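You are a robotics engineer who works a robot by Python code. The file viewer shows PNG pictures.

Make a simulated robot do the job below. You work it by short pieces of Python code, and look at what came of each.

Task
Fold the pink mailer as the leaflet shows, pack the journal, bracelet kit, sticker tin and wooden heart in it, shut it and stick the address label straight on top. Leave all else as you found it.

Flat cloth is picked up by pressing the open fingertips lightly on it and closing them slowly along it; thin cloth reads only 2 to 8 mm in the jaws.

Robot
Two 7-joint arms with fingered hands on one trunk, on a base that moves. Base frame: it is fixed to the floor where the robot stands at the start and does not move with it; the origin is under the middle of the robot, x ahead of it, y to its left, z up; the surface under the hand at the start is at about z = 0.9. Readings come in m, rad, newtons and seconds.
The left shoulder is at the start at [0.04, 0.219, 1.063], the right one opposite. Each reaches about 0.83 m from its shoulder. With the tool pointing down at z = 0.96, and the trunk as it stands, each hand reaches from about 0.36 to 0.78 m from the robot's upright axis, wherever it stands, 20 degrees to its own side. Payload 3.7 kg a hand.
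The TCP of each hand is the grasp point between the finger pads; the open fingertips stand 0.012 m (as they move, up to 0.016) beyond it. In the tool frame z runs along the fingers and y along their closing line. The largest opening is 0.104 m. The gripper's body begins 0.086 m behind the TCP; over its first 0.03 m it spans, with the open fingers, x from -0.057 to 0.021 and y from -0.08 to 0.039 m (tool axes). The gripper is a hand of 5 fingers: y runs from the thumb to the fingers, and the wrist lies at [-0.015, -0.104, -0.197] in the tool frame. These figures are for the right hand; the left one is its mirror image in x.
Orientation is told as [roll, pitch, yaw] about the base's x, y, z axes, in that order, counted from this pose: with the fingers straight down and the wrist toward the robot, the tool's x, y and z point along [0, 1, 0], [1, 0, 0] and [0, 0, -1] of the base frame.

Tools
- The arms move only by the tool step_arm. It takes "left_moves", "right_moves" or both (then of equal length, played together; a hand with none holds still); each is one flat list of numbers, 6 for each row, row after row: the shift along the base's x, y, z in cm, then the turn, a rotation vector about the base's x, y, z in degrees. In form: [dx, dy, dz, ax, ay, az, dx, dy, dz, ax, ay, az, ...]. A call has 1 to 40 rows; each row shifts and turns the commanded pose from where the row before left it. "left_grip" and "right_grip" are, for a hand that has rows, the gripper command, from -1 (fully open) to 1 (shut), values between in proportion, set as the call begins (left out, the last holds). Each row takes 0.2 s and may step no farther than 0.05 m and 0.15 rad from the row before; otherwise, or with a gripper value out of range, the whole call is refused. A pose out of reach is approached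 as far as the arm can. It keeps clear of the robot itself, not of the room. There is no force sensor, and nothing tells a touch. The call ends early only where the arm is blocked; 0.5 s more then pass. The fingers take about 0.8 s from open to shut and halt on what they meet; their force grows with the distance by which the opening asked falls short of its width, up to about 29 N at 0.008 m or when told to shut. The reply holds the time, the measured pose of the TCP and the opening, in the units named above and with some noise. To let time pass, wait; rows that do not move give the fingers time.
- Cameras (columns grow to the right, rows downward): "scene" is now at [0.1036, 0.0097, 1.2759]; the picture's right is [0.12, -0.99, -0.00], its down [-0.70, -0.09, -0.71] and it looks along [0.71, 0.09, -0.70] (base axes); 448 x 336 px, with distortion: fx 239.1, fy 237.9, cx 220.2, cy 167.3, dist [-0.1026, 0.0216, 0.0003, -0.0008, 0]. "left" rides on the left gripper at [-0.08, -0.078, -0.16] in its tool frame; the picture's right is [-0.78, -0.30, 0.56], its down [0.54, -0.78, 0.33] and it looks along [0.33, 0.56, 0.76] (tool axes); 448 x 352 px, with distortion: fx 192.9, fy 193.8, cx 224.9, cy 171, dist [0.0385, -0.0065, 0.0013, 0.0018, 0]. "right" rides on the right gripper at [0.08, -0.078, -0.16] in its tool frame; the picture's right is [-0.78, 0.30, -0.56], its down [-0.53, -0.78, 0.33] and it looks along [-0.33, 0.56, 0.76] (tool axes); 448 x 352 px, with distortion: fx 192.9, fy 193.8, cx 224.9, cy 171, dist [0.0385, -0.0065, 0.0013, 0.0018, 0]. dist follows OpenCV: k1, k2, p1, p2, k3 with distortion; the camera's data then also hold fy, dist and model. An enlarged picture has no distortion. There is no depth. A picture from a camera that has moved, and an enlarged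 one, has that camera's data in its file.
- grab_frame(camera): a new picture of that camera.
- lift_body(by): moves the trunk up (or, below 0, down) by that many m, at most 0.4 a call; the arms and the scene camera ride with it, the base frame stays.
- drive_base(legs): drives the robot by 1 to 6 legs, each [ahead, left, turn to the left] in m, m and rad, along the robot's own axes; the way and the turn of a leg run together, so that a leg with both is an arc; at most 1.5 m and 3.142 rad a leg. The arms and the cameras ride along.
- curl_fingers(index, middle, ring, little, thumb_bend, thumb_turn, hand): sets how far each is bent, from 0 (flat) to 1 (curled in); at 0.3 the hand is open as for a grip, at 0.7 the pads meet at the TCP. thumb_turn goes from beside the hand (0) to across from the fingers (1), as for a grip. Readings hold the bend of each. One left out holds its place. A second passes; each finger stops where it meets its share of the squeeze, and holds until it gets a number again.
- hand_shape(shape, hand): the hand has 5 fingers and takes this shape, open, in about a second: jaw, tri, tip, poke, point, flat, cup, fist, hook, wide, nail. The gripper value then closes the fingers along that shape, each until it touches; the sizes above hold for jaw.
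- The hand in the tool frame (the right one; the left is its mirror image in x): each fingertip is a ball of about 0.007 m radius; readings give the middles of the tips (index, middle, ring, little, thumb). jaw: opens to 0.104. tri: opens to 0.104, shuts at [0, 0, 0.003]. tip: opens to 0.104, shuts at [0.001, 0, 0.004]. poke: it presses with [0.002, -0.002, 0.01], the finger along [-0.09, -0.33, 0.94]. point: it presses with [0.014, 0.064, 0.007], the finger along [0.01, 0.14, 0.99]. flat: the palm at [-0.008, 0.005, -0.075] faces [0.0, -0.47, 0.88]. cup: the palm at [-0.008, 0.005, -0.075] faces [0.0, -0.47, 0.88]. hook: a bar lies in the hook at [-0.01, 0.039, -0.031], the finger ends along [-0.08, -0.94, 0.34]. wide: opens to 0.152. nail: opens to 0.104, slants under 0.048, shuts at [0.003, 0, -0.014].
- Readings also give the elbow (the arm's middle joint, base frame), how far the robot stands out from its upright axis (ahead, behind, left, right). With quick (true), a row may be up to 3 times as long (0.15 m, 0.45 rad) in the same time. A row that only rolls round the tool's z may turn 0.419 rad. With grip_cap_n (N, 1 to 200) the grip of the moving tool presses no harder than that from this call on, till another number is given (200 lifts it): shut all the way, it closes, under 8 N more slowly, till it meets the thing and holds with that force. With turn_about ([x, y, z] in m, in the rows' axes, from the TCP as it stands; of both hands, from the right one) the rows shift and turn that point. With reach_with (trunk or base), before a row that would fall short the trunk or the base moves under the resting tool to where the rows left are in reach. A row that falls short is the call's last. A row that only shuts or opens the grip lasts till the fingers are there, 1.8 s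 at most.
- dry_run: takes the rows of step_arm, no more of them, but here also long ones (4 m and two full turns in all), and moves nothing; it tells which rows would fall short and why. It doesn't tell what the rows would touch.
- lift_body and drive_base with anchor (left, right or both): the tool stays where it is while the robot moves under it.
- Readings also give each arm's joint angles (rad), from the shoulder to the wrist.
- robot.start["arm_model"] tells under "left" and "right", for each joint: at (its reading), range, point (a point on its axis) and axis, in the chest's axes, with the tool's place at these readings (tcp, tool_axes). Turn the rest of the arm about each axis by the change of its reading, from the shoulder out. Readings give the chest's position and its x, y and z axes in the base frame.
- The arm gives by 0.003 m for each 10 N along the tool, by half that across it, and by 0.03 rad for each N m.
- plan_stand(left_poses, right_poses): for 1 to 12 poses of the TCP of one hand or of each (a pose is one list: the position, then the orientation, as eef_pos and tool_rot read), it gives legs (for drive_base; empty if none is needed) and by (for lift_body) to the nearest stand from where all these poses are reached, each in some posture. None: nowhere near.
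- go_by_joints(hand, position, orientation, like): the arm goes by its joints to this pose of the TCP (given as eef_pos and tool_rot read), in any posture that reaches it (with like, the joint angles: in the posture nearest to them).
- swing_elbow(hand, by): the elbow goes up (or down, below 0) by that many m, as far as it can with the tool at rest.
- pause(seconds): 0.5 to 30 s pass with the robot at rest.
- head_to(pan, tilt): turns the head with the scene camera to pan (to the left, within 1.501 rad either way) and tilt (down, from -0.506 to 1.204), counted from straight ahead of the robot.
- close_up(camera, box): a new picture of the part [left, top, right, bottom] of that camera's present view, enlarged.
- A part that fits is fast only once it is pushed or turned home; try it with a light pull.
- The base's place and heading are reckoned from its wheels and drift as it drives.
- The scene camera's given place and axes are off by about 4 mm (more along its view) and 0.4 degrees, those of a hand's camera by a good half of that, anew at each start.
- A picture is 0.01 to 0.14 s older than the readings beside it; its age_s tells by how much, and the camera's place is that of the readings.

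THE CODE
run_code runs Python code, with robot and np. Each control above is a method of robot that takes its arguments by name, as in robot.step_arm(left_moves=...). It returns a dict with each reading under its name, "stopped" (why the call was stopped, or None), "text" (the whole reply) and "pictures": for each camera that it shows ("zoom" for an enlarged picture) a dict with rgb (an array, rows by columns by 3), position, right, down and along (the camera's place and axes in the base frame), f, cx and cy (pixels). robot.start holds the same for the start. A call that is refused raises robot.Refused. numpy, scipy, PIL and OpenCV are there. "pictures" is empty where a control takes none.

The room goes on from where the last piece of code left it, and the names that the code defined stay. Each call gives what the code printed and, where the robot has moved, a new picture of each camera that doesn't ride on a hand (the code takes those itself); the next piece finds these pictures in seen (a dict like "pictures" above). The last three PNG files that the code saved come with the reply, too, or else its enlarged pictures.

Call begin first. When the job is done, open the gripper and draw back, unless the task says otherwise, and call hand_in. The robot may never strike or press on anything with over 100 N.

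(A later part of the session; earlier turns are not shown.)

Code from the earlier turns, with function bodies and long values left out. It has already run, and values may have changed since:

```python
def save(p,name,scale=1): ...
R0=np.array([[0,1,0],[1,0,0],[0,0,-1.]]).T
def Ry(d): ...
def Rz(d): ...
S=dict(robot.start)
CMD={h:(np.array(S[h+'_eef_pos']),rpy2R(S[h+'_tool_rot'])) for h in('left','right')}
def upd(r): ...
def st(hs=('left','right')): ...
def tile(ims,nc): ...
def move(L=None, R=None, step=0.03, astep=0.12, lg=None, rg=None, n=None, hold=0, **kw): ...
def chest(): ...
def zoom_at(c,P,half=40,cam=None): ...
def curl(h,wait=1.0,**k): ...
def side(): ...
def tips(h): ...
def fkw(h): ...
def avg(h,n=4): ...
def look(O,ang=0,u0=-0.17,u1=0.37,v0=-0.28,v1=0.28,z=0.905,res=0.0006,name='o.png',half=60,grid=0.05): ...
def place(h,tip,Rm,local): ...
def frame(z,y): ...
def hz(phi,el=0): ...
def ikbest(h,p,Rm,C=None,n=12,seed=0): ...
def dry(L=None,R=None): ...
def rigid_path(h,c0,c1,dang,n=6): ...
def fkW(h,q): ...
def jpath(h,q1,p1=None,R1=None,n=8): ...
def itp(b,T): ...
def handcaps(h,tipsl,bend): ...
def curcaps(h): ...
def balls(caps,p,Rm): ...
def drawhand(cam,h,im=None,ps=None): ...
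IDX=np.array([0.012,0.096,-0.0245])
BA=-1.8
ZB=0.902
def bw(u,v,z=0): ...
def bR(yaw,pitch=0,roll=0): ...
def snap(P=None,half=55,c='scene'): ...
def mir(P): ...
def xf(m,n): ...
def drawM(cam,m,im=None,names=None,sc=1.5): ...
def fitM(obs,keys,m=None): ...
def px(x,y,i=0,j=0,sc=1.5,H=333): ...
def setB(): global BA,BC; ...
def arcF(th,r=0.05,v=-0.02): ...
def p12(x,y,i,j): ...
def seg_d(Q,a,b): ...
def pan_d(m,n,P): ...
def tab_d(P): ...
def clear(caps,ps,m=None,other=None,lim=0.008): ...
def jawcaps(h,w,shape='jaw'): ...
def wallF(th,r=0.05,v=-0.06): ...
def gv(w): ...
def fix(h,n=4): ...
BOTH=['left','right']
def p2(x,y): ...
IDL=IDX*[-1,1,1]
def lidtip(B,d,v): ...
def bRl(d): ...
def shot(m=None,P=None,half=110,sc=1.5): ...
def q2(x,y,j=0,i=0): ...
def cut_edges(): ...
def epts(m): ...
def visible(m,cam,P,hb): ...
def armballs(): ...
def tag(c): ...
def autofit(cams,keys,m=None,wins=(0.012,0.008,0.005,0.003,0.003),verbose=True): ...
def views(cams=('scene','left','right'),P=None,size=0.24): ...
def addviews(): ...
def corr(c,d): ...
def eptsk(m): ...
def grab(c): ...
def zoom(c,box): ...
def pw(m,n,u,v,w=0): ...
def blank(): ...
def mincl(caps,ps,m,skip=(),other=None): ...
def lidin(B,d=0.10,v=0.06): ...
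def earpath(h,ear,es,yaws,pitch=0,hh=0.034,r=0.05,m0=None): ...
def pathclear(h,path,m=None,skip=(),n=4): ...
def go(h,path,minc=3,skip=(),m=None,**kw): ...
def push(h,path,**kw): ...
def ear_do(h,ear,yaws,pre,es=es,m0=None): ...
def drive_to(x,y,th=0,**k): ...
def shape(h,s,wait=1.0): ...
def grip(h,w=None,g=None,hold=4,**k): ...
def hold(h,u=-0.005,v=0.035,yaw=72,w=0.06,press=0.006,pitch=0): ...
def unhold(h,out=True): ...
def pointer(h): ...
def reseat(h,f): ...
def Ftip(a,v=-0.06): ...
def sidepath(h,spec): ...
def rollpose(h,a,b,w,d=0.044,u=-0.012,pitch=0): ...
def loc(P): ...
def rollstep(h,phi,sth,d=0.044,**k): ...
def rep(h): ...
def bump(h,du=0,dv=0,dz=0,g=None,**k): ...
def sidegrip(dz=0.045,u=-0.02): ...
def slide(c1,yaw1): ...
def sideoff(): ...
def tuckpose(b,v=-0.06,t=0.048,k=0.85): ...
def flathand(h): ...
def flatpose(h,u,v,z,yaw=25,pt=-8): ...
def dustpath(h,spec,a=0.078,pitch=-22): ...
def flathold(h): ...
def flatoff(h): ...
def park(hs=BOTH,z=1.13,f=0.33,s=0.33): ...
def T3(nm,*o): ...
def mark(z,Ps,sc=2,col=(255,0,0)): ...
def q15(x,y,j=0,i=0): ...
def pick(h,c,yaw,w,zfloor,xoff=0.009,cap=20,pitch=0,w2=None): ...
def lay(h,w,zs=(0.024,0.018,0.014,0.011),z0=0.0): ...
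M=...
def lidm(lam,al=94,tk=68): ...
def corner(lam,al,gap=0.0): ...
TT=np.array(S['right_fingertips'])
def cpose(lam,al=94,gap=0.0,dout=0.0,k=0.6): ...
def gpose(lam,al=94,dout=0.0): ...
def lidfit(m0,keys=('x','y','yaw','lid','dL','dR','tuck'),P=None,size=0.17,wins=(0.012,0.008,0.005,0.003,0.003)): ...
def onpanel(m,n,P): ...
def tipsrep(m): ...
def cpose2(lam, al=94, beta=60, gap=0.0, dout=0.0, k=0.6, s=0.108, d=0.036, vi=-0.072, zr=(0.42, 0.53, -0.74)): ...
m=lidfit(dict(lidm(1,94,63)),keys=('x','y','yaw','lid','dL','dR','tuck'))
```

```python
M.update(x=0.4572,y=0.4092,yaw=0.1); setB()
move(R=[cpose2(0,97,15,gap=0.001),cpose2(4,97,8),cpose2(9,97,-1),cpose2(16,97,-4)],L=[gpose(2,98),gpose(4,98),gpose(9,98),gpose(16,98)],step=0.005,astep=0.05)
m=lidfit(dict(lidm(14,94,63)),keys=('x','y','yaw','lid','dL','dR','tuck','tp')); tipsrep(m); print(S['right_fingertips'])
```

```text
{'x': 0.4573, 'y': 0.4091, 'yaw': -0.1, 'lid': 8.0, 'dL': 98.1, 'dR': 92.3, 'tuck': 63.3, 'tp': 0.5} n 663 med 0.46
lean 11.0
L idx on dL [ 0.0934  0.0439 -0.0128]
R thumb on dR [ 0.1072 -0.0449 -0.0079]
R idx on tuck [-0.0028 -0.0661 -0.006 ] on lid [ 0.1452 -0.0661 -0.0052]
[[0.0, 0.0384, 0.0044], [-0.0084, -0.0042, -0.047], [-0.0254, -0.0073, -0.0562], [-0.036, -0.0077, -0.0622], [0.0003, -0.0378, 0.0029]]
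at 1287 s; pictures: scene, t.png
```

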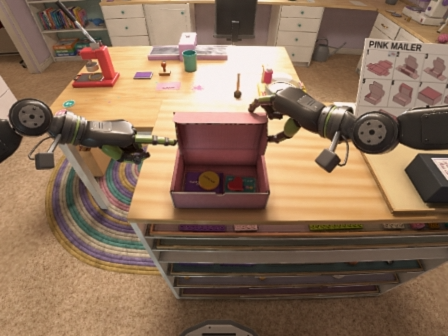

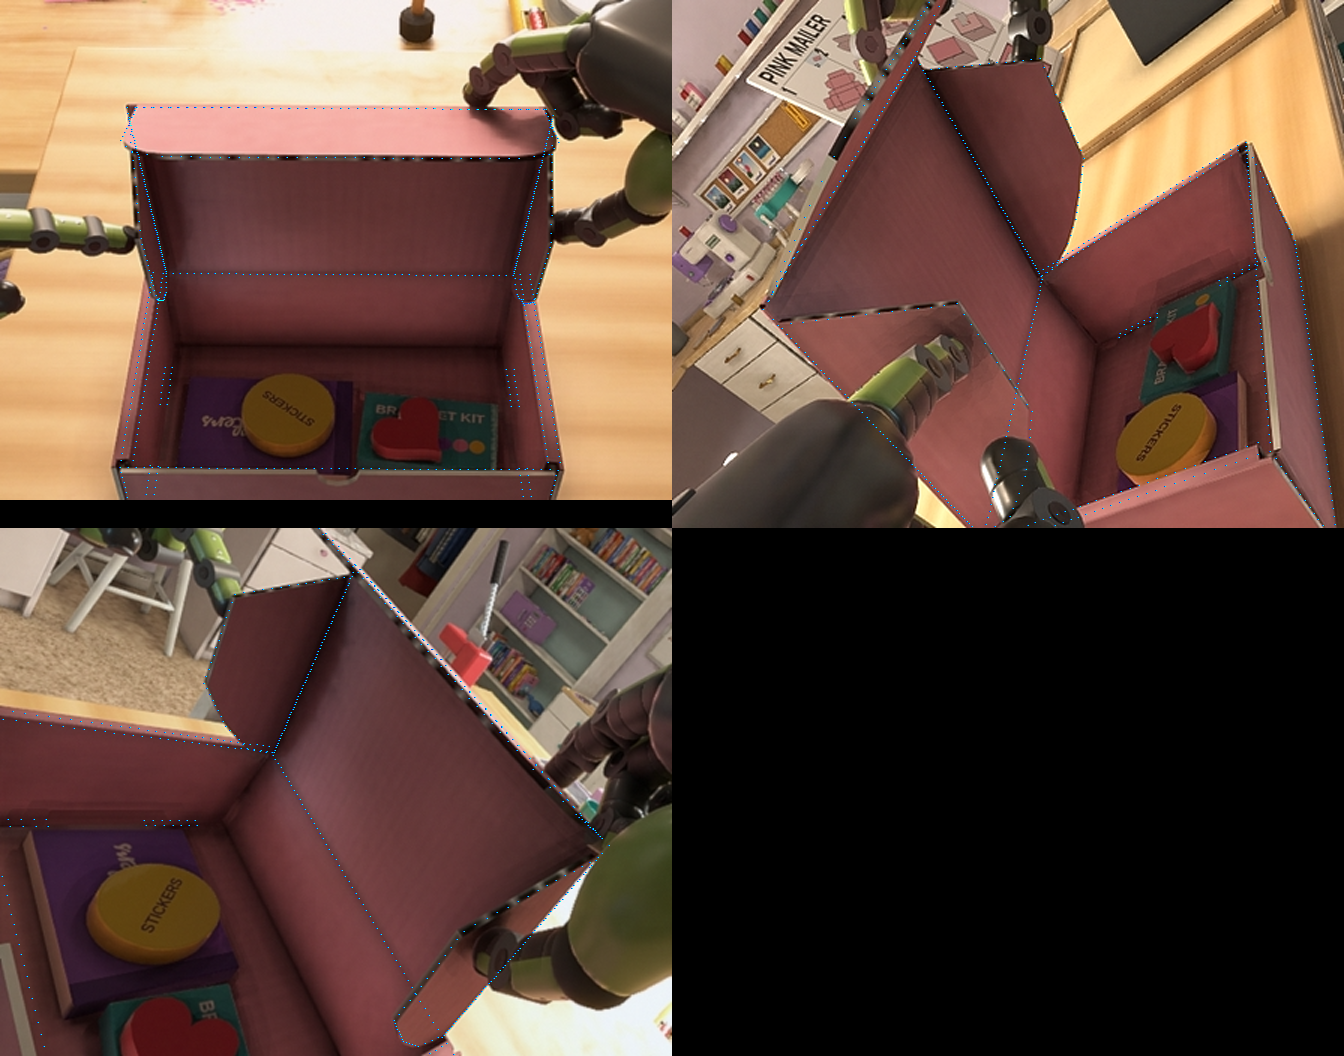

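```python
move(R=[cpose2(20,102,-5),cpose2(25,102,-6)],L=[gpose(19,98),gpose(24,98)],step=0.005,astep=0.05)
m=lidfit(dict(lidm(20,95,63)),keys=('x','y','yaw','lid','dL','dR','tuck','tp'),P=bw(0.01,0,0.12)); tipsrep(m); print(S['right_fingertips'])
```

```text
{'x': 0.4531, 'y': 0.4107, 'yaw': -0.7, 'lid': 14.3, 'dL': 95.3, 'dR': 96.0, 'tuck': 63.1, 'tp': 0.1} n 671 med 0.59
lean 17.3
L idx on dL [ 0.0957  0.0453 -0.0063]
R thumb on dR [ 0.1011 -0.0429 -0.0067]
R idx on tuck [-0.0063 -0.067  -0.0017] on lid [ 0.1397 -0.067  -0.0064]
[[-0.0003, 0.0363, 0.004], [-0.0084, -0.0042, -0.047], [-0.0254, -0.0073, -0.0562], [-0.036, -0.0077, -0.0622], [0.0011, -0.0372, 0.0033]]
at 1289 s; pictures: scene, t.png
```

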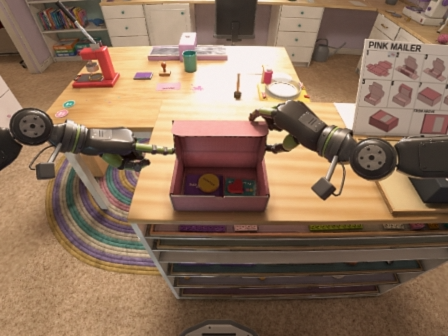

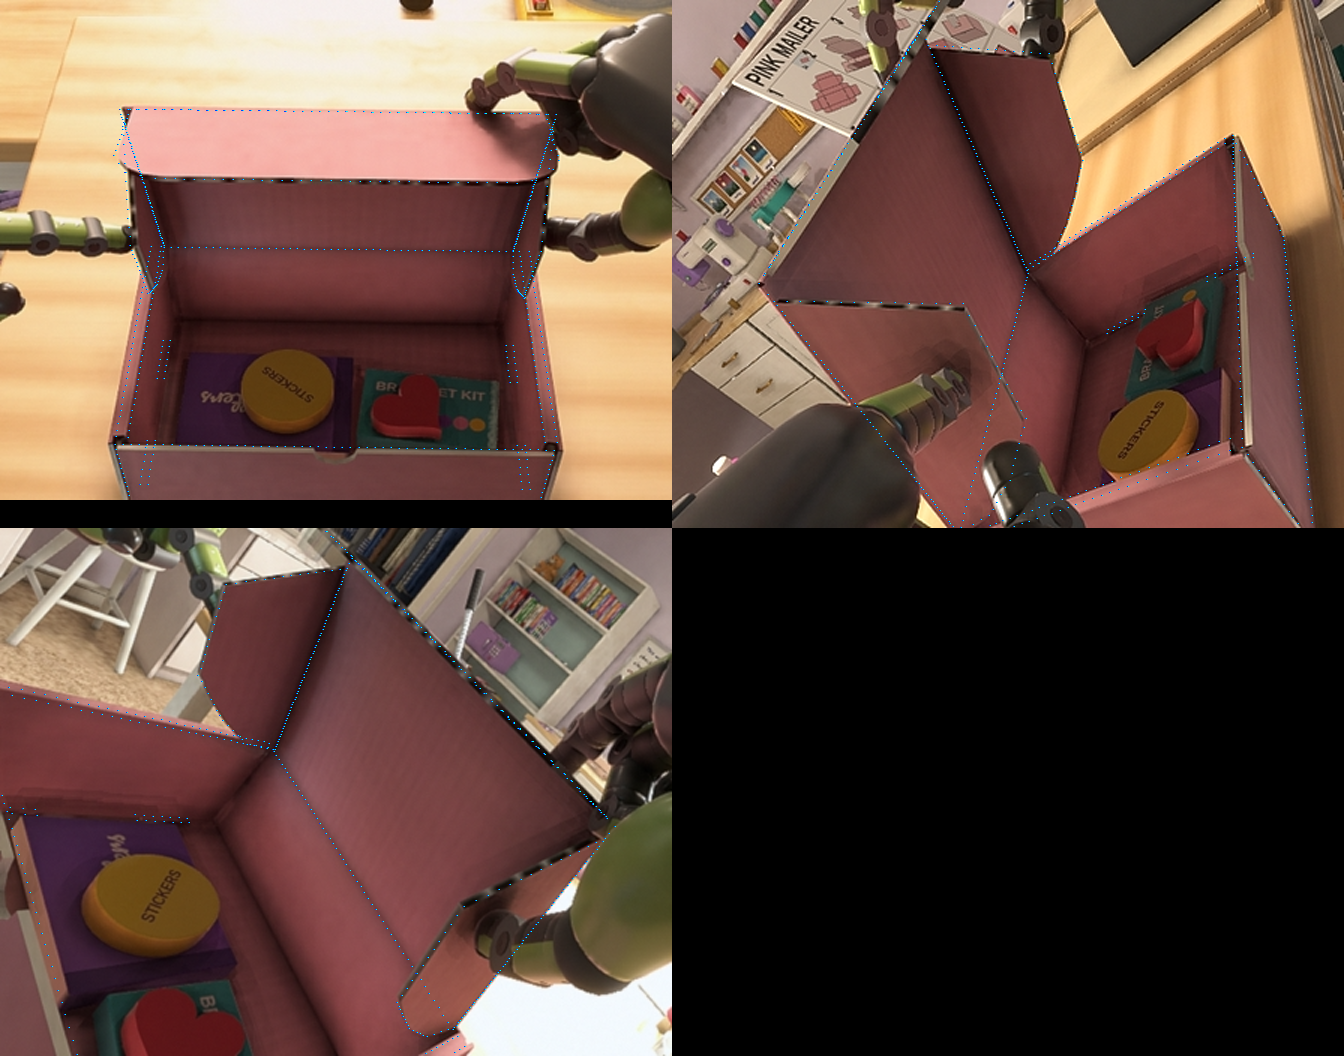

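```python
M.update(x=m['x'],y=m['y'],yaw=m['yaw']); setB()
def hinges(u=0.05,h=0.072,sz=0.045):
    out=[]
    for c,v in [('right',0.104),('left',-0.104),('scene',0.104),('scene',-0.104)]:
        g=grab(c); P=bw(u,v,h); out.append(zoom_at(c,P,max(sz/np.linalg.norm(P-g['position'])*g['f'],20),g)['rgb'])
    save(tile(out,2),'t.png')
hinges()
```

```text
at 1290 s; pictures: t.png
```

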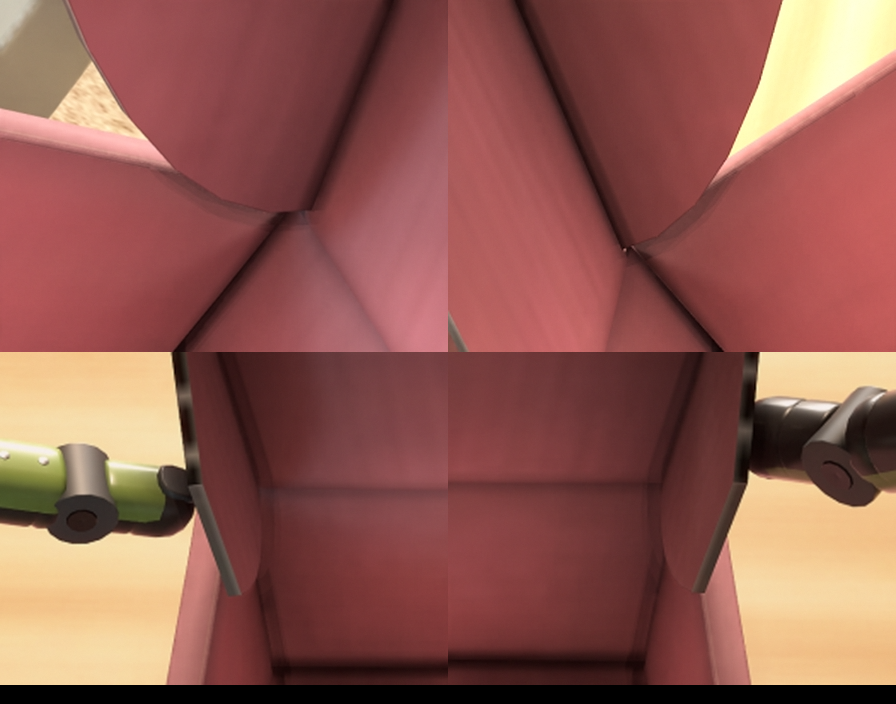

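```python
move(R=[cpose2(27,101,-5),cpose2(35,101,-6)],L=[gpose(26,98),gpose(33,98)],step=0.005,astep=0.05)
m=lidfit(dict(lidm(29,95,63)),keys=('x','y','yaw','lid','dL','dR','tuck','tp'),P=bw(0.0,0,0.11)); tipsrep(m); print(S['right_fingertips'])
```

```text
{'x': 0.4431, 'y': 0.4129, 'yaw': -3.0, 'lid': 22.9, 'dL': 105.0, 'dR': 94.1, 'tuck': 63.7, 'tp': 0.6} n 693 med 0.63
lean 25.9
L idx on dL [ 0.0911  0.0395 -0.0124]
R thumb on dR [ 0.0958 -0.0394 -0.0056]
R idx on tuck [-0.0089 -0.0651 -0.0001] on lid [ 0.1372 -0.0651 -0.0079]
[[0.0005, 0.0377, 0.0043], [-0.0084, -0.0042, -0.047], [-0.0254, -0.0073, -0.0562], [-0.036, -0.0077, -0.0622], [0.0011, -0.0372, 0.0033]]
at 1292 s; pictures: scene, t.png
```

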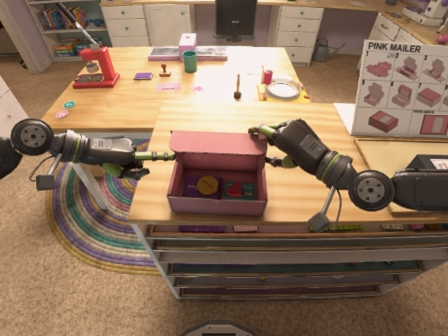

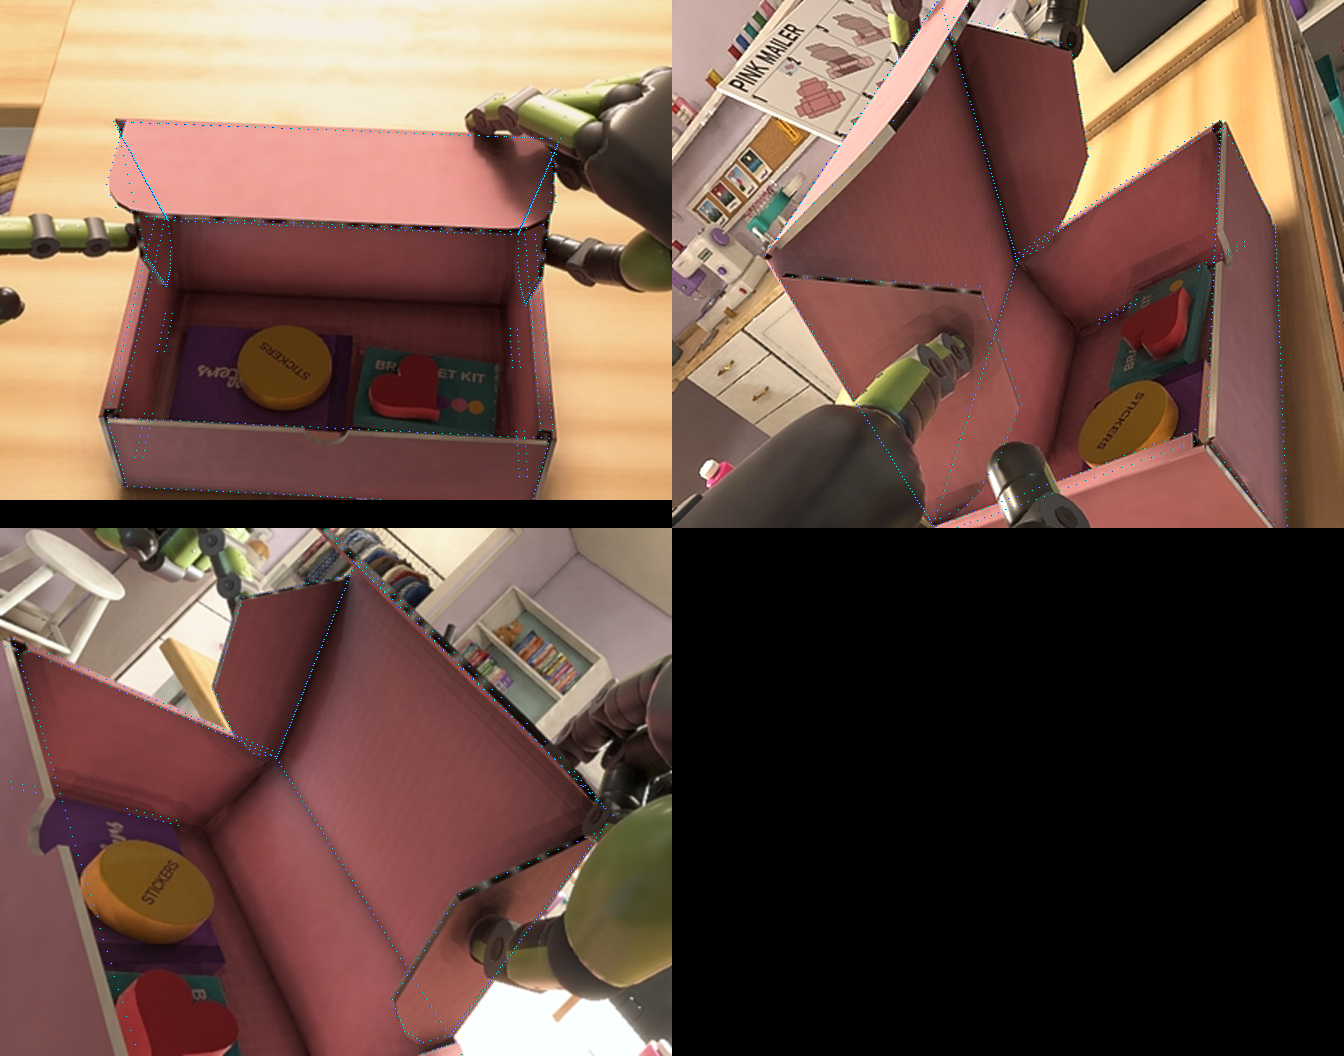

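```python
M.update(x=m['x'],y=m['y'],yaw=m['yaw']); setB()
move(R=[cpose2(27,99,-2,gap=-0.002),cpose2(26,99,25,gap=-0.001),cpose2(25,99,50,gap=-0.001),cpose2(26,99,45,gap=-0.005)],L=[gpose(28,98),gpose(27,96),gpose(27,96),gpose(27,96)],step=0.004,astep=0.05)
m=lidfit(dict(lidm(24,95,63)),keys=('x','y','yaw','lid','dL','dR','tuck','tp'),P=bw(0.0,0,0.11)); tipsrep(m); print(S['right_fingertips'])
```

```text
{'x': 0.4298, 'y': 0.4171, 'yaw': -4.0, 'lid': 14.5, 'dL': 97.1, 'dR': 87.7, 'tuck': 74.0, 'tp': 1.1} n 501 med 0.71
lean 17.5
L idx on dL [ 0.0851  0.0461 -0.0092]
R thumb on dR [ 0.0965 -0.0389 -0.0064]
R idx on tuck [ 0.0019 -0.0713 -0.0036] on lid [ 0.145  -0.0713  0.0008]
[[0.0001, 0.0358, 0.0041], [-0.0084, -0.0042, -0.047], [-0.0254, -0.0073, -0.0562], [-0.036, -0.0077, -0.0622], [0.0011, -0.0372, 0.0033]]
at 1294 s; pictures: scene, t.png
```

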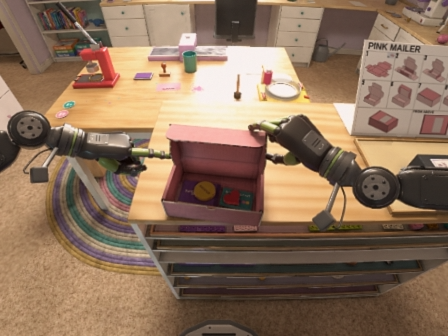

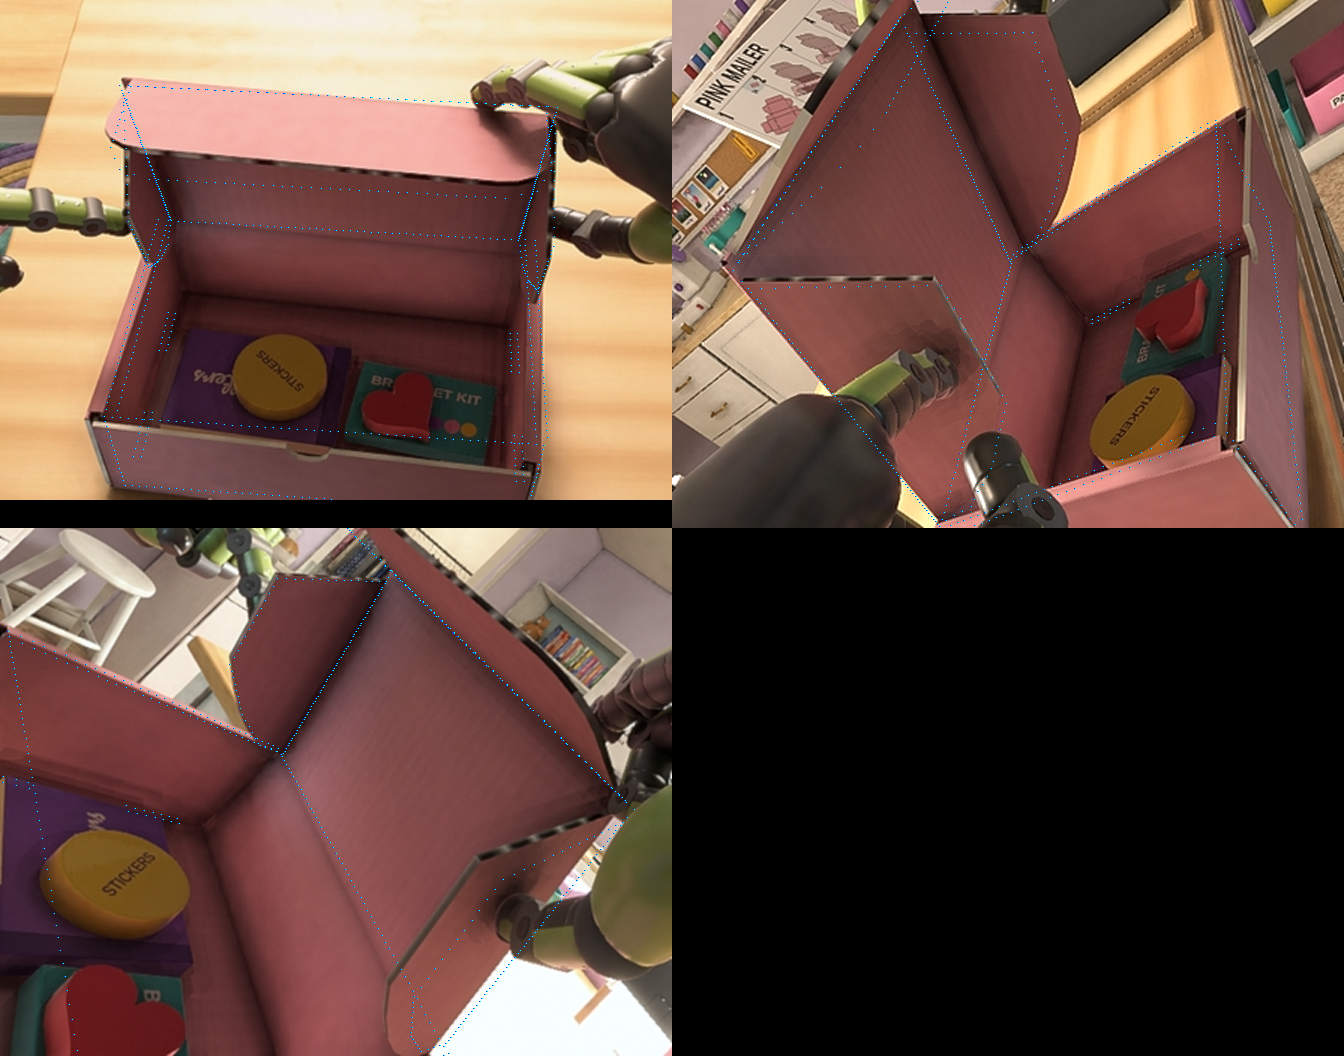

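```python
m=lidfit(dict(lidm(15,92,63),x=0.424,y=0.418,yaw=-6.5),keys=('x','y','yaw','lid','dL','dR','tuck','tp'),P=bw(-0.01,0,0.10),size=0.2,wins=(0.015,0.012,0.008,0.005,0.003,0.003)); tipsrep(m)
```

```text
{'x': 0.4218, 'y': 0.4197, 'yaw': -7.2, 'lid': 12.7, 'dL': 100.0, 'dR': 88.8, 'tuck': 62.7, 'tp': 0.9} n 745 med 0.62
lean 15.7
L idx on dL [ 0.0828  0.0458 -0.0097]
R thumb on dR [ 0.0914 -0.0274 -0.0085]
R idx on tuck [-0.0059 -0.0713 -0.0036] on lid [ 0.1415 -0.0713 -0.0068]
at 1294 s; pictures: t.png
```

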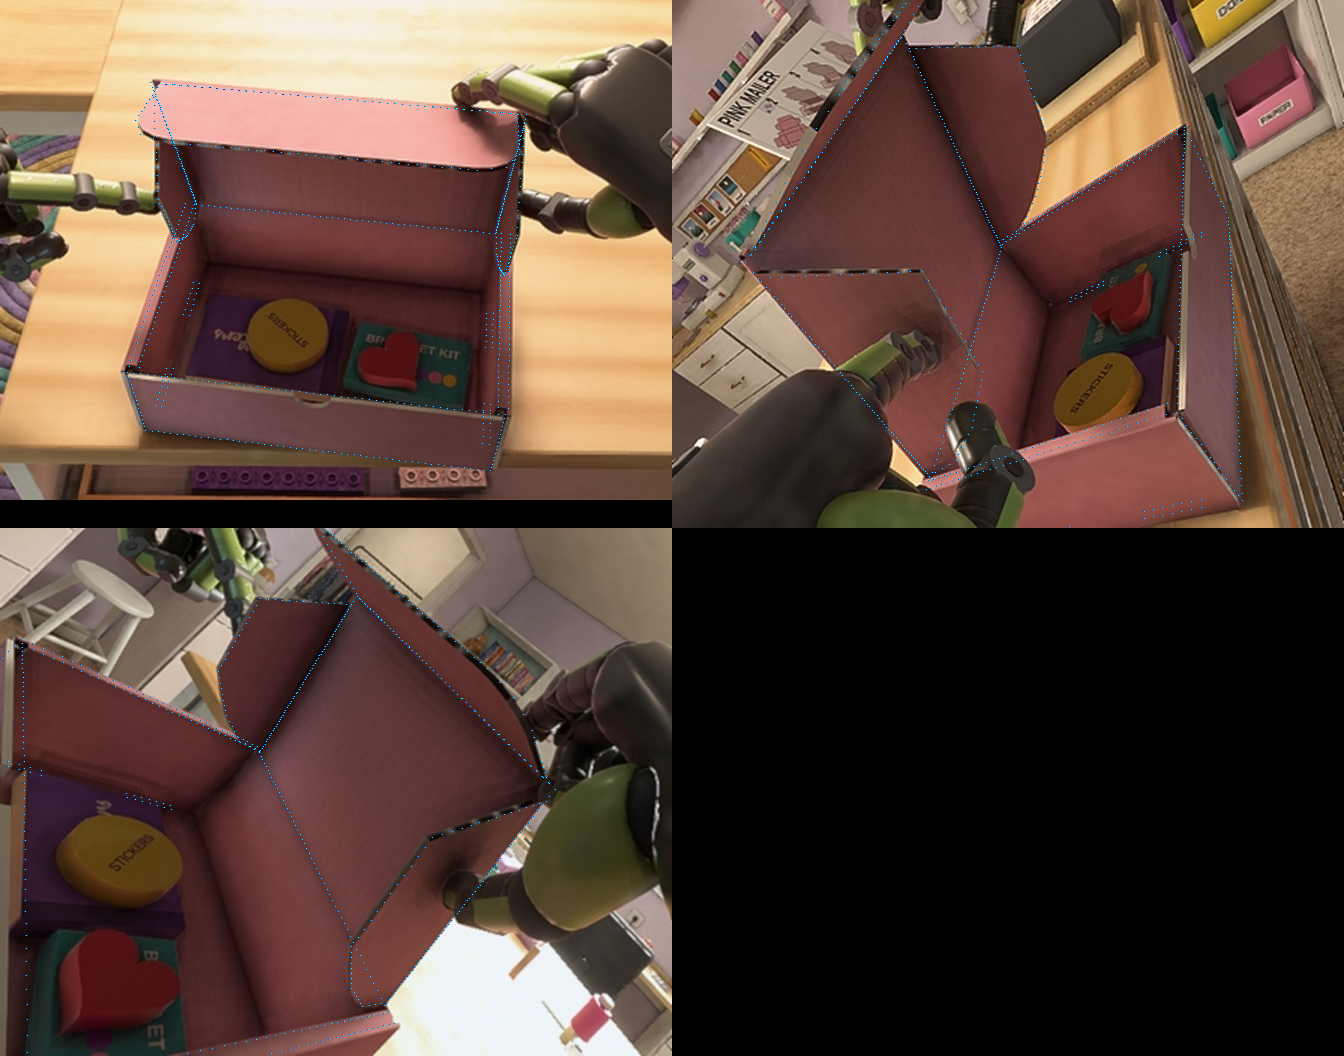

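```python
M.update(x=m['x'],y=m['y'],yaw=m['yaw']); setB()
def hrot(ps,dl,orient=1.0):
    H=bw(0.069,0,0.068); Rr=Rz(BA)@Ry(-dl)@Rz(-BA); Ro=Rz(BA)@Ry(-dl*orient)@Rz(-BA)
    return (H+Rr@(ps[0]-H),Ro@ps[1])
pl=[hrot(CMD['left'],d,0) for d in(-5,-10,-15)]
pr=[hrot(CMD['right'],d,0.3) for d in(-7,-14,-21)]
print(pr[0][0]-CMD['right'][0]); dry(L=pl,R=pr)
move(L=pl,R=pr,step=0.005)
m=lidfit(dict(lidm(1,92,63)),keys=('x','y','yaw','lid','dL','dR','tuck'),P=bw(-0.01,0,0.10),size=0.2,wins=(0.015,0.012,0.008,0.005,0.003,0.003)); tipsrep(m)
```

```text
[ 0.0138 -0.0017  0.0043]
every row is in reach
{'x': 0.4282, 'y': 0.4202, 'yaw': -4.9, 'lid': 0.7, 'dL': 103.5, 'dR': 79.9, 'tuck': 63.6} n 750 med 0.7
lean 3.7
L idx on dL [ 0.0969  0.0517 -0.0111]
R thumb on dR [ 0.0904 -0.016  -0.0078]
R idx on tuck [-0.0145 -0.0734 -0.0092] on lid [ 0.1429 -0.0734 -0.017 ]
at 1296 s; pictures: scene, t.png
```

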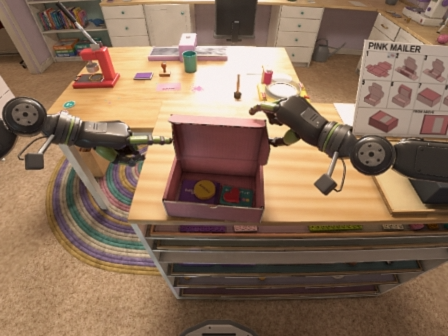

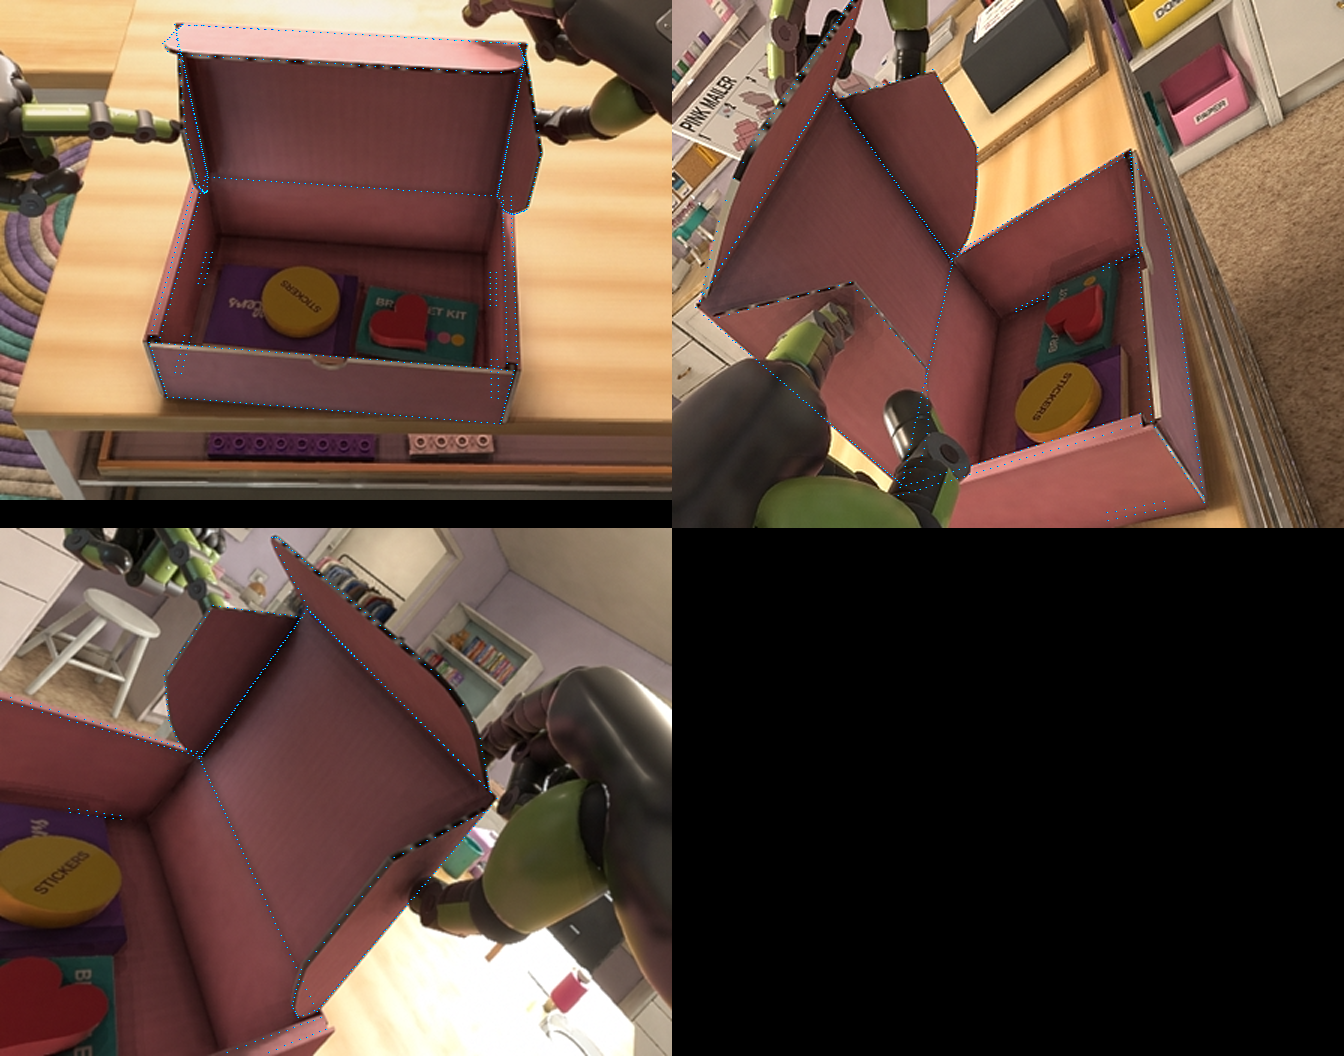

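```python
M.update(x=m['x'],y=m['y'],yaw=m['yaw'],lid=0.0,dL=78,dR=72,tuck=63); setB()
ev=Rz(BA)@np.array([0,1,0.]); eu=Rz(BA)@np.array([1,0,0.]); ez=np.array([0,0,1.])
pl=[(CMD['left'][0]+ev*0.015,None),(CMD['left'][0]+ev*0.05,None)]
pr=[(CMD['right'][0]+ez*0.008+eu*0.003,None),(CMD['right'][0]-ev*0.05+ez*0.02+eu*0.003,None)]
move(L=pl,R=pr,step=0.005)
move(R=(CMD['right'][0]-ev*0.06+ez*0.02,None),step=0.02)
m=lidfit(dict(M),keys=('x','y','yaw','lid','dL','dR','tuck','B'),P=bw(-0.01,0,0.10),size=0.2,wins=(0.015,0.012,0.008,0.005,0.003,0.003))
M.update({k:m[k] for k in('x','y','yaw','lid','dL','dR','tuck','B')}); setB(); st(); print(IDX,IDL)
```

```text
{'x': 0.4288, 'y': 0.4191, 'yaw': -4.7, 'lid': 5.5, 'dL': 77.7, 'dR': 73.5, 'tuck': 61.9, 'B': 91.9} n 733 med 0.59
lean 7.4
left [0.4352 0.6562 1.0137] [ -0.2 -15.2 -73. ] w 0.0476 elb [0.1341, 0.9137, 1.1515] q [1.014, 1.168, -0.965, 1.686, 2.094, -1.091, -0.979]
right [0.4732 0.2103 1.1313] [ -7.5 -47.9  52. ] w 0.0597 elb [0.0847, -0.1159, 1.168] q [0.859, 1.337, -0.864, 2.042, 2.225, -0.223, -0.876]
t 1301.6 stopped None base [-0.0317, 0.4109, -0.001] chest [-0.0299, 0.4092, 1.2153]
[ 0.012   0.096  -0.0245] [-0.012   0.096  -0.0245]
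at 1302 s; pictures: scene, t.png
```

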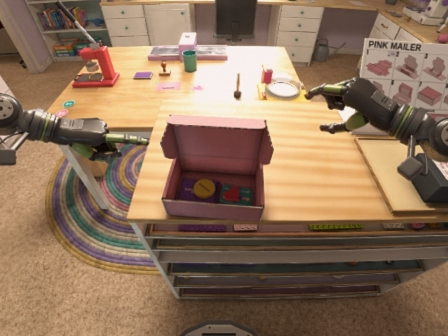

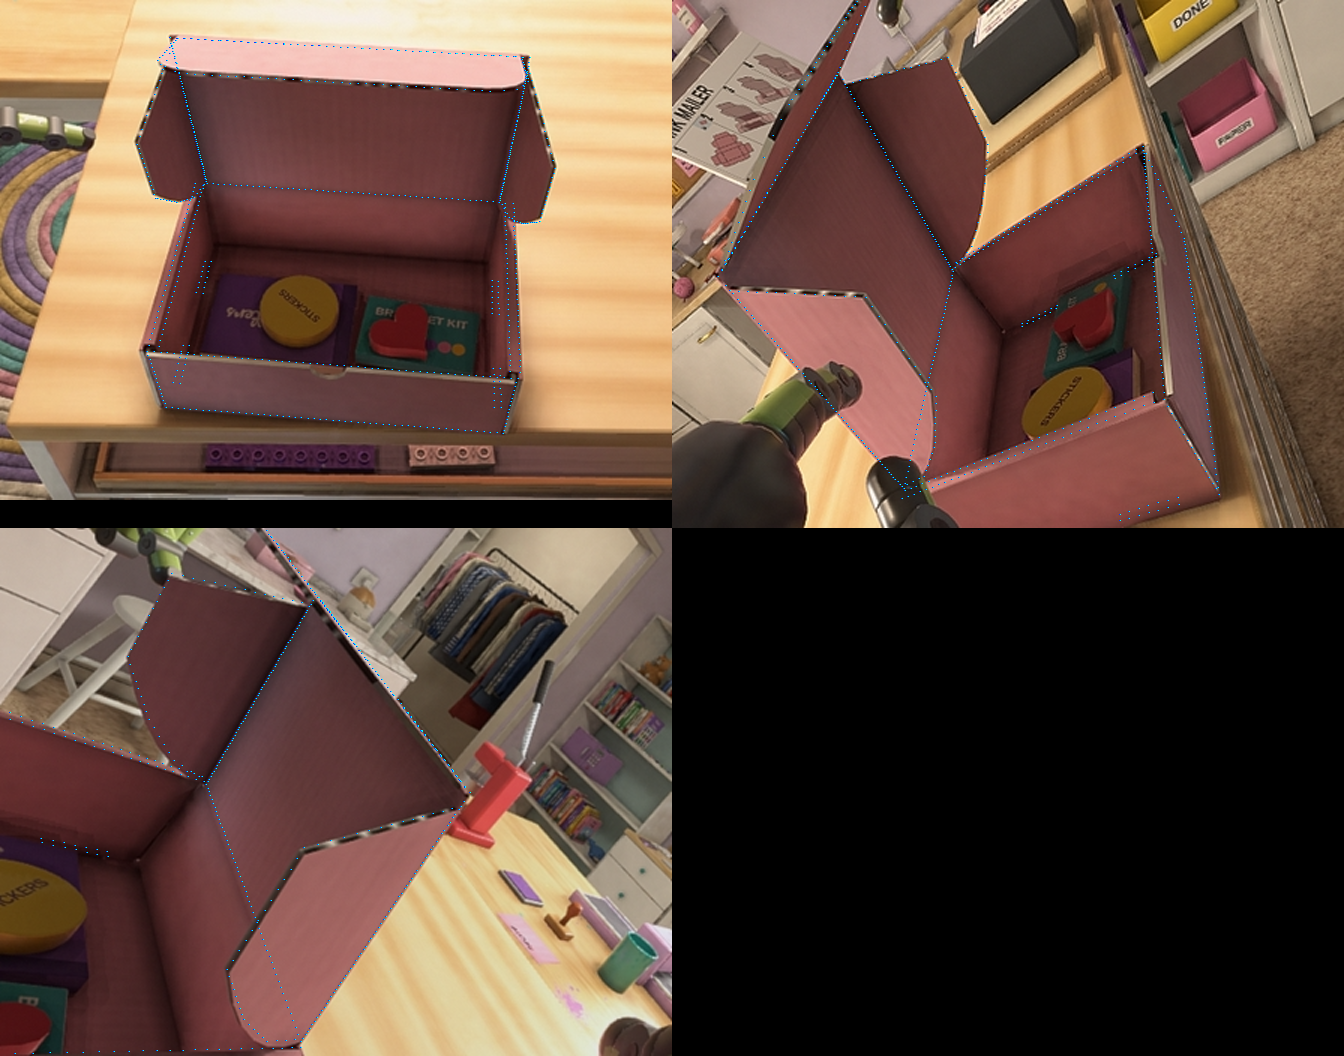

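```python
pointer('right')
def fpush(h,c,yaw,du=0.0,hh=0.035,vv=0.08):
    s=1 if h=='left' else -1
    tip=np.r_[c,ZB]+Rz(yaw)@np.array([-0.072-0.0085+du,s*vv,hh])
    return place(h,tip,Rz(-s*50)@Ry(10)@R0,IDL if s>0 else IDX)
c0=np.array([M['x'],M['y']])
P={}
for h in BOTH:
    s=1 if h=='left' else -1
    a=fpush(h,c0,M['yaw'],du=-0.012)
    P[h]=[(a[0]+[0,s*0.10,0.10],a[1]),(a[0]+[0,0,0.06],a[1]),a]
    print(h,pathclear(h,P[h]),[p[0].round(3) for p in P[h]])
c1=np.array([0.492,0.412])
dry(L=P['left']+[fpush('left',c1,0)],R=P['right']+[fpush('right',c1,0)])
```

```text
[[0.0117, 0.0955, -0.0243], [-0.0098, -0.018, -0.0158], [-0.0238, -0.0193, -0.0221], [-0.0402, -0.0107, -0.0282], [0.0392, 0.0425, -0.0517]]
left (11, 'F:t0', 2) [array([0.289, 0.69 , 1.03 ]), array([0.289, 0.59 , 0.99 ]), array([0.289, 0.59 , 0.93 ])]
right (11, 'F:t0', 2) [array([0.276, 0.164, 1.03 ]), array([0.276, 0.264, 0.99 ]), array([0.276, 0.264, 0.93 ])]
every row is in reach
at 1308 s; pictures: scene
```

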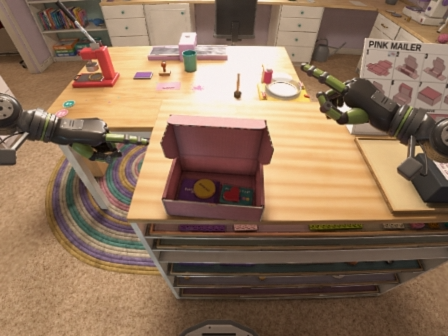

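```python
upd(robot.pause(seconds=2)); print(S['right_fingertips'],S['right_bend'])
for h in BOTH: print(pathclear(h,P[h]))
move(L=P['left'],R=P['right'],step=0.025)
move(L=[fpush('left',c0,M['yaw']),fpush('left',c1,0,du=0.002)],R=[fpush('right',c0,M['yaw']),fpush('right',c1,0,du=0.002)],step=0.006)
move(L=fpush('left',c1,0,du=-0.015),R=fpush('right',c1,0,du=-0.015),step=0.01)
M.update(x=c1[0],y=0.417,yaw=0); setB()
m=lidfit(dict(M),keys=('x','y','yaw','lid','dL','dR','tuck','B'),P=bw(-0.01,0,0.10),size=0.2,wins=(0.015,0.012,0.008,0.005,0.003,0.003)); st()
```

```text
[[0.0117, 0.0955, -0.0243], [-0.0106, -0.0201, -0.0368], [-0.0231, -0.0232, -0.0453], [-0.0408, -0.0198, -0.0554], [0.0294, 0.0364, -0.0389]] [0.0, 0.9, 0.91, 0.94, 1.0, 0.81]
(11, 'F:t0', 2)
(11, 'F:t0', 2)
{'x': 0.4978, 'y': 0.4152, 'yaw': 0.0, 'lid': 2.3, 'dL': 79.1, 'dR': 71.9, 'tuck': 64.1, 'B': 93.7} n 494 med 0.45
lean 6.0
left [0.3415 0.5756 0.9286] [  0.1   9.7 -50. ] w 0.0478 elb [0.1604, 0.8923, 1.1215] q [1.002, 1.035, -1.175, 2.218, 1.166, -1.194, 0.258]
right [0.3428 0.2475 0.9301] [-0.3 10.  49.9] w 0.048 elb [0.1697, -0.0695, 1.1265] q [1.047, 1.026, -1.222, 2.218, 1.164, -1.19, 0.284]
t 1318.4 stopped None base [-0.0317, 0.4109, -0.001] chest [-0.0297, 0.4101, 1.2108]
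at 1318 s; pictures: scene, t.png
```

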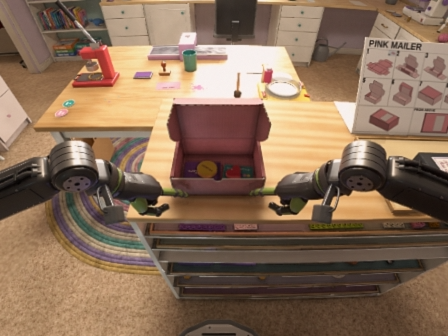

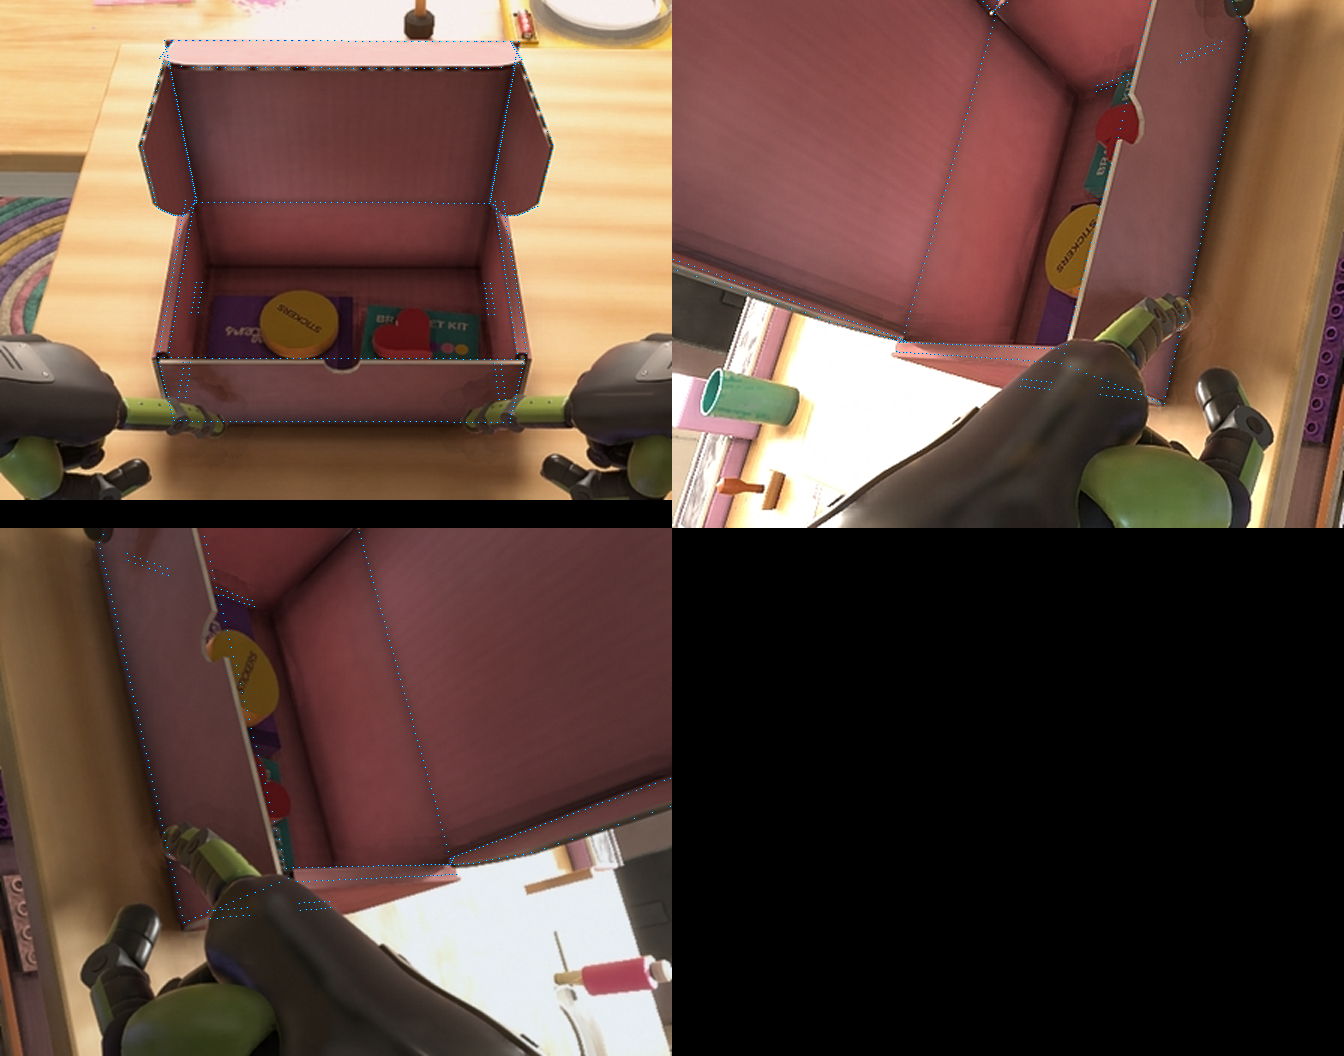

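```python
M.update({k:m[k] for k in('x','y','yaw','lid','dL','dR','tuck','B')}); M['x']=0.497; setB()
move(L=[(CMD['left'][0]+[-0.01,0.03,0.03],None),(CMD['left'][0]+[0.0,0.10,0.14],None)],R=[(CMD['right'][0]+[-0.01,-0.03,0.03],None),(CMD['right'][0]+[0,-0.10,0.14],None)],step=0.025)
shape('right','tip'); grip('right',0.0588,grip_cap_n=200); upd(robot.pause(seconds=2)); print(S['right_fingertips'],S['right_bend'],S['right_grip_width'])
V=views(P=bw(0,0,0.03),size=0.17); save(tile([z['rgb'] for z in V],2),'t.png')
```

```text
[[0.0007, 0.036, 0.005], [-0.0093, -0.004, -0.0476], [-0.0253, -0.0071, -0.0549], [-0.0357, -0.0078, -0.0615], [-0.0003, -0.0378, 0.0037]] [0.47, 0.93, 0.95, 0.96, 0.47, 1.0] 0.0592
at 1326 s; pictures: scene, t.png
```

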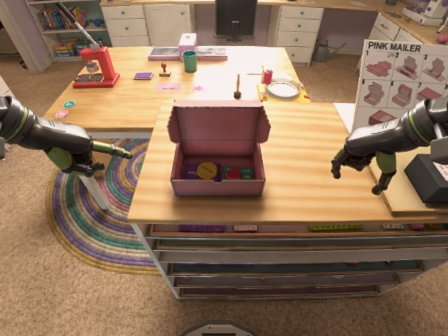

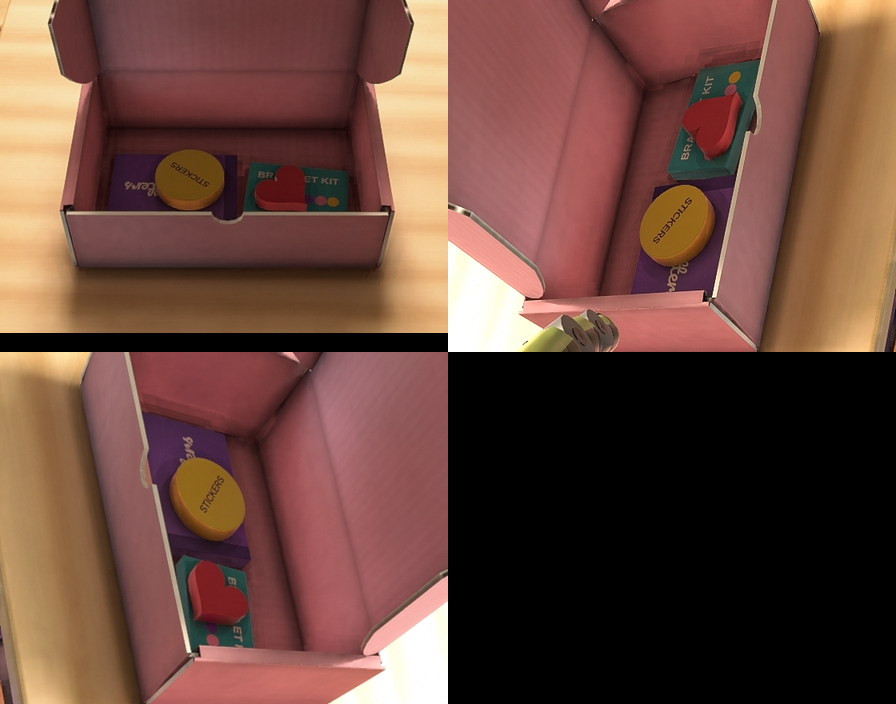

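```python
TT=np.array(S['right_fingertips']); DT=np.linalg.norm(TT[0]-TT[4]); print(DT)
def cpose3(lam,al=98,cr=0.002,ct=0.003,s=0.10,d=0.040,dout=0.0,k=0.6,zr=(0.42,0.53,-0.74)):
    m_=lidm(lam,al)
    th=pw(m_,'dR',0.141+s,-(0.104+d),-0.0085)
    i0=pw(m_,'lid',0.282+cr,0,-ct); ev=Rz(BA)@np.array([0,1,0.])
    dd=i0-th; dp=dd-ev*(dd@ev); ix=th+dp+ev*np.sqrt(max(DT**2-dp@dp,1e-4))
    cpose3.v=loc(ix)[1]
    y=(ix-th)/np.linalg.norm(ix-th); zref=Rz(BA)@Ry(-k*lam)@np.array(zr); z=zref-y*(zref@y); Rw=frame(z,y)
    yl=(TT[0]-TT[4])/DT; zl=np.array([0,0,1.]); Rl=frame(zl-yl*(zl@yl),yl)
    Rm=Rw@Rl.T
    return (th-Rm@TT[4]-ev*dout,Rm)
def gpose3(lam,al=98,s=0.10,d=0.040,dout=0.0):
    return place('left',pw(lidm(lam,al),'dL',0.141+s,0.104+d,-0.0085)+Rz(BA)@[0,dout,0],bR(-70,-15),IDL)
l0=M['B']+M['lid']-90; print(l0)
a=cpose3(l0,cr=0.013,ct=0.010,s=0.108,dout=0.035); print(cpose3.v)
pr=[(a[0]+[0,-0.08,0.02],a[1]),a]; b=gpose3(l0,dout=0.035); pl=[(b[0]+[0,0.04,0.0],b[1]),b]
print(pathclear('right',pr),pathclear('left',pl))
dry(L=pl+[gpose3(l) for l in(l0,15,25,35,45,55)],R=pr+[cpose3(l) for l in(l0,15,25,35,45,55)])
for l in (6,30,55): print(clear(curcaps('right'),cpose3(l,94,cr=0.005,ct=0.006),lidm(l,94,64)),clear(curcaps('left'),gpose3(l,94),lidm(l,94,64)),cpose3.v)
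```

```text
0.07381822268247862
6.031895409521013
-0.0769640924210645
(10, 'lid:t0', 1) (20, 'dL:t0', 1)
every row is in reach
{'lid:t0': -1, 'lid:f0': 6, 'tuck:t0': -1, 'tuck:f0': 4, 'dR:t4': -1} {'dL:t0': -1} -0.07331659044625335
{'lid:t0': -1, 'lid:f0': 6, 'tuck:t0': -1, 'tuck:f0': 4, 'dR:t4': -1} {'dL:t0': -1} -0.07331659044625366
{'lid:t0': -1, 'lid:f0': 6, 'tuck:t0': -1, 'tuck:f0': 4, 'dR:t4': -1} {'dL:t0': -1} -0.0733165904462536
at 1326 s; pictures: scene
```

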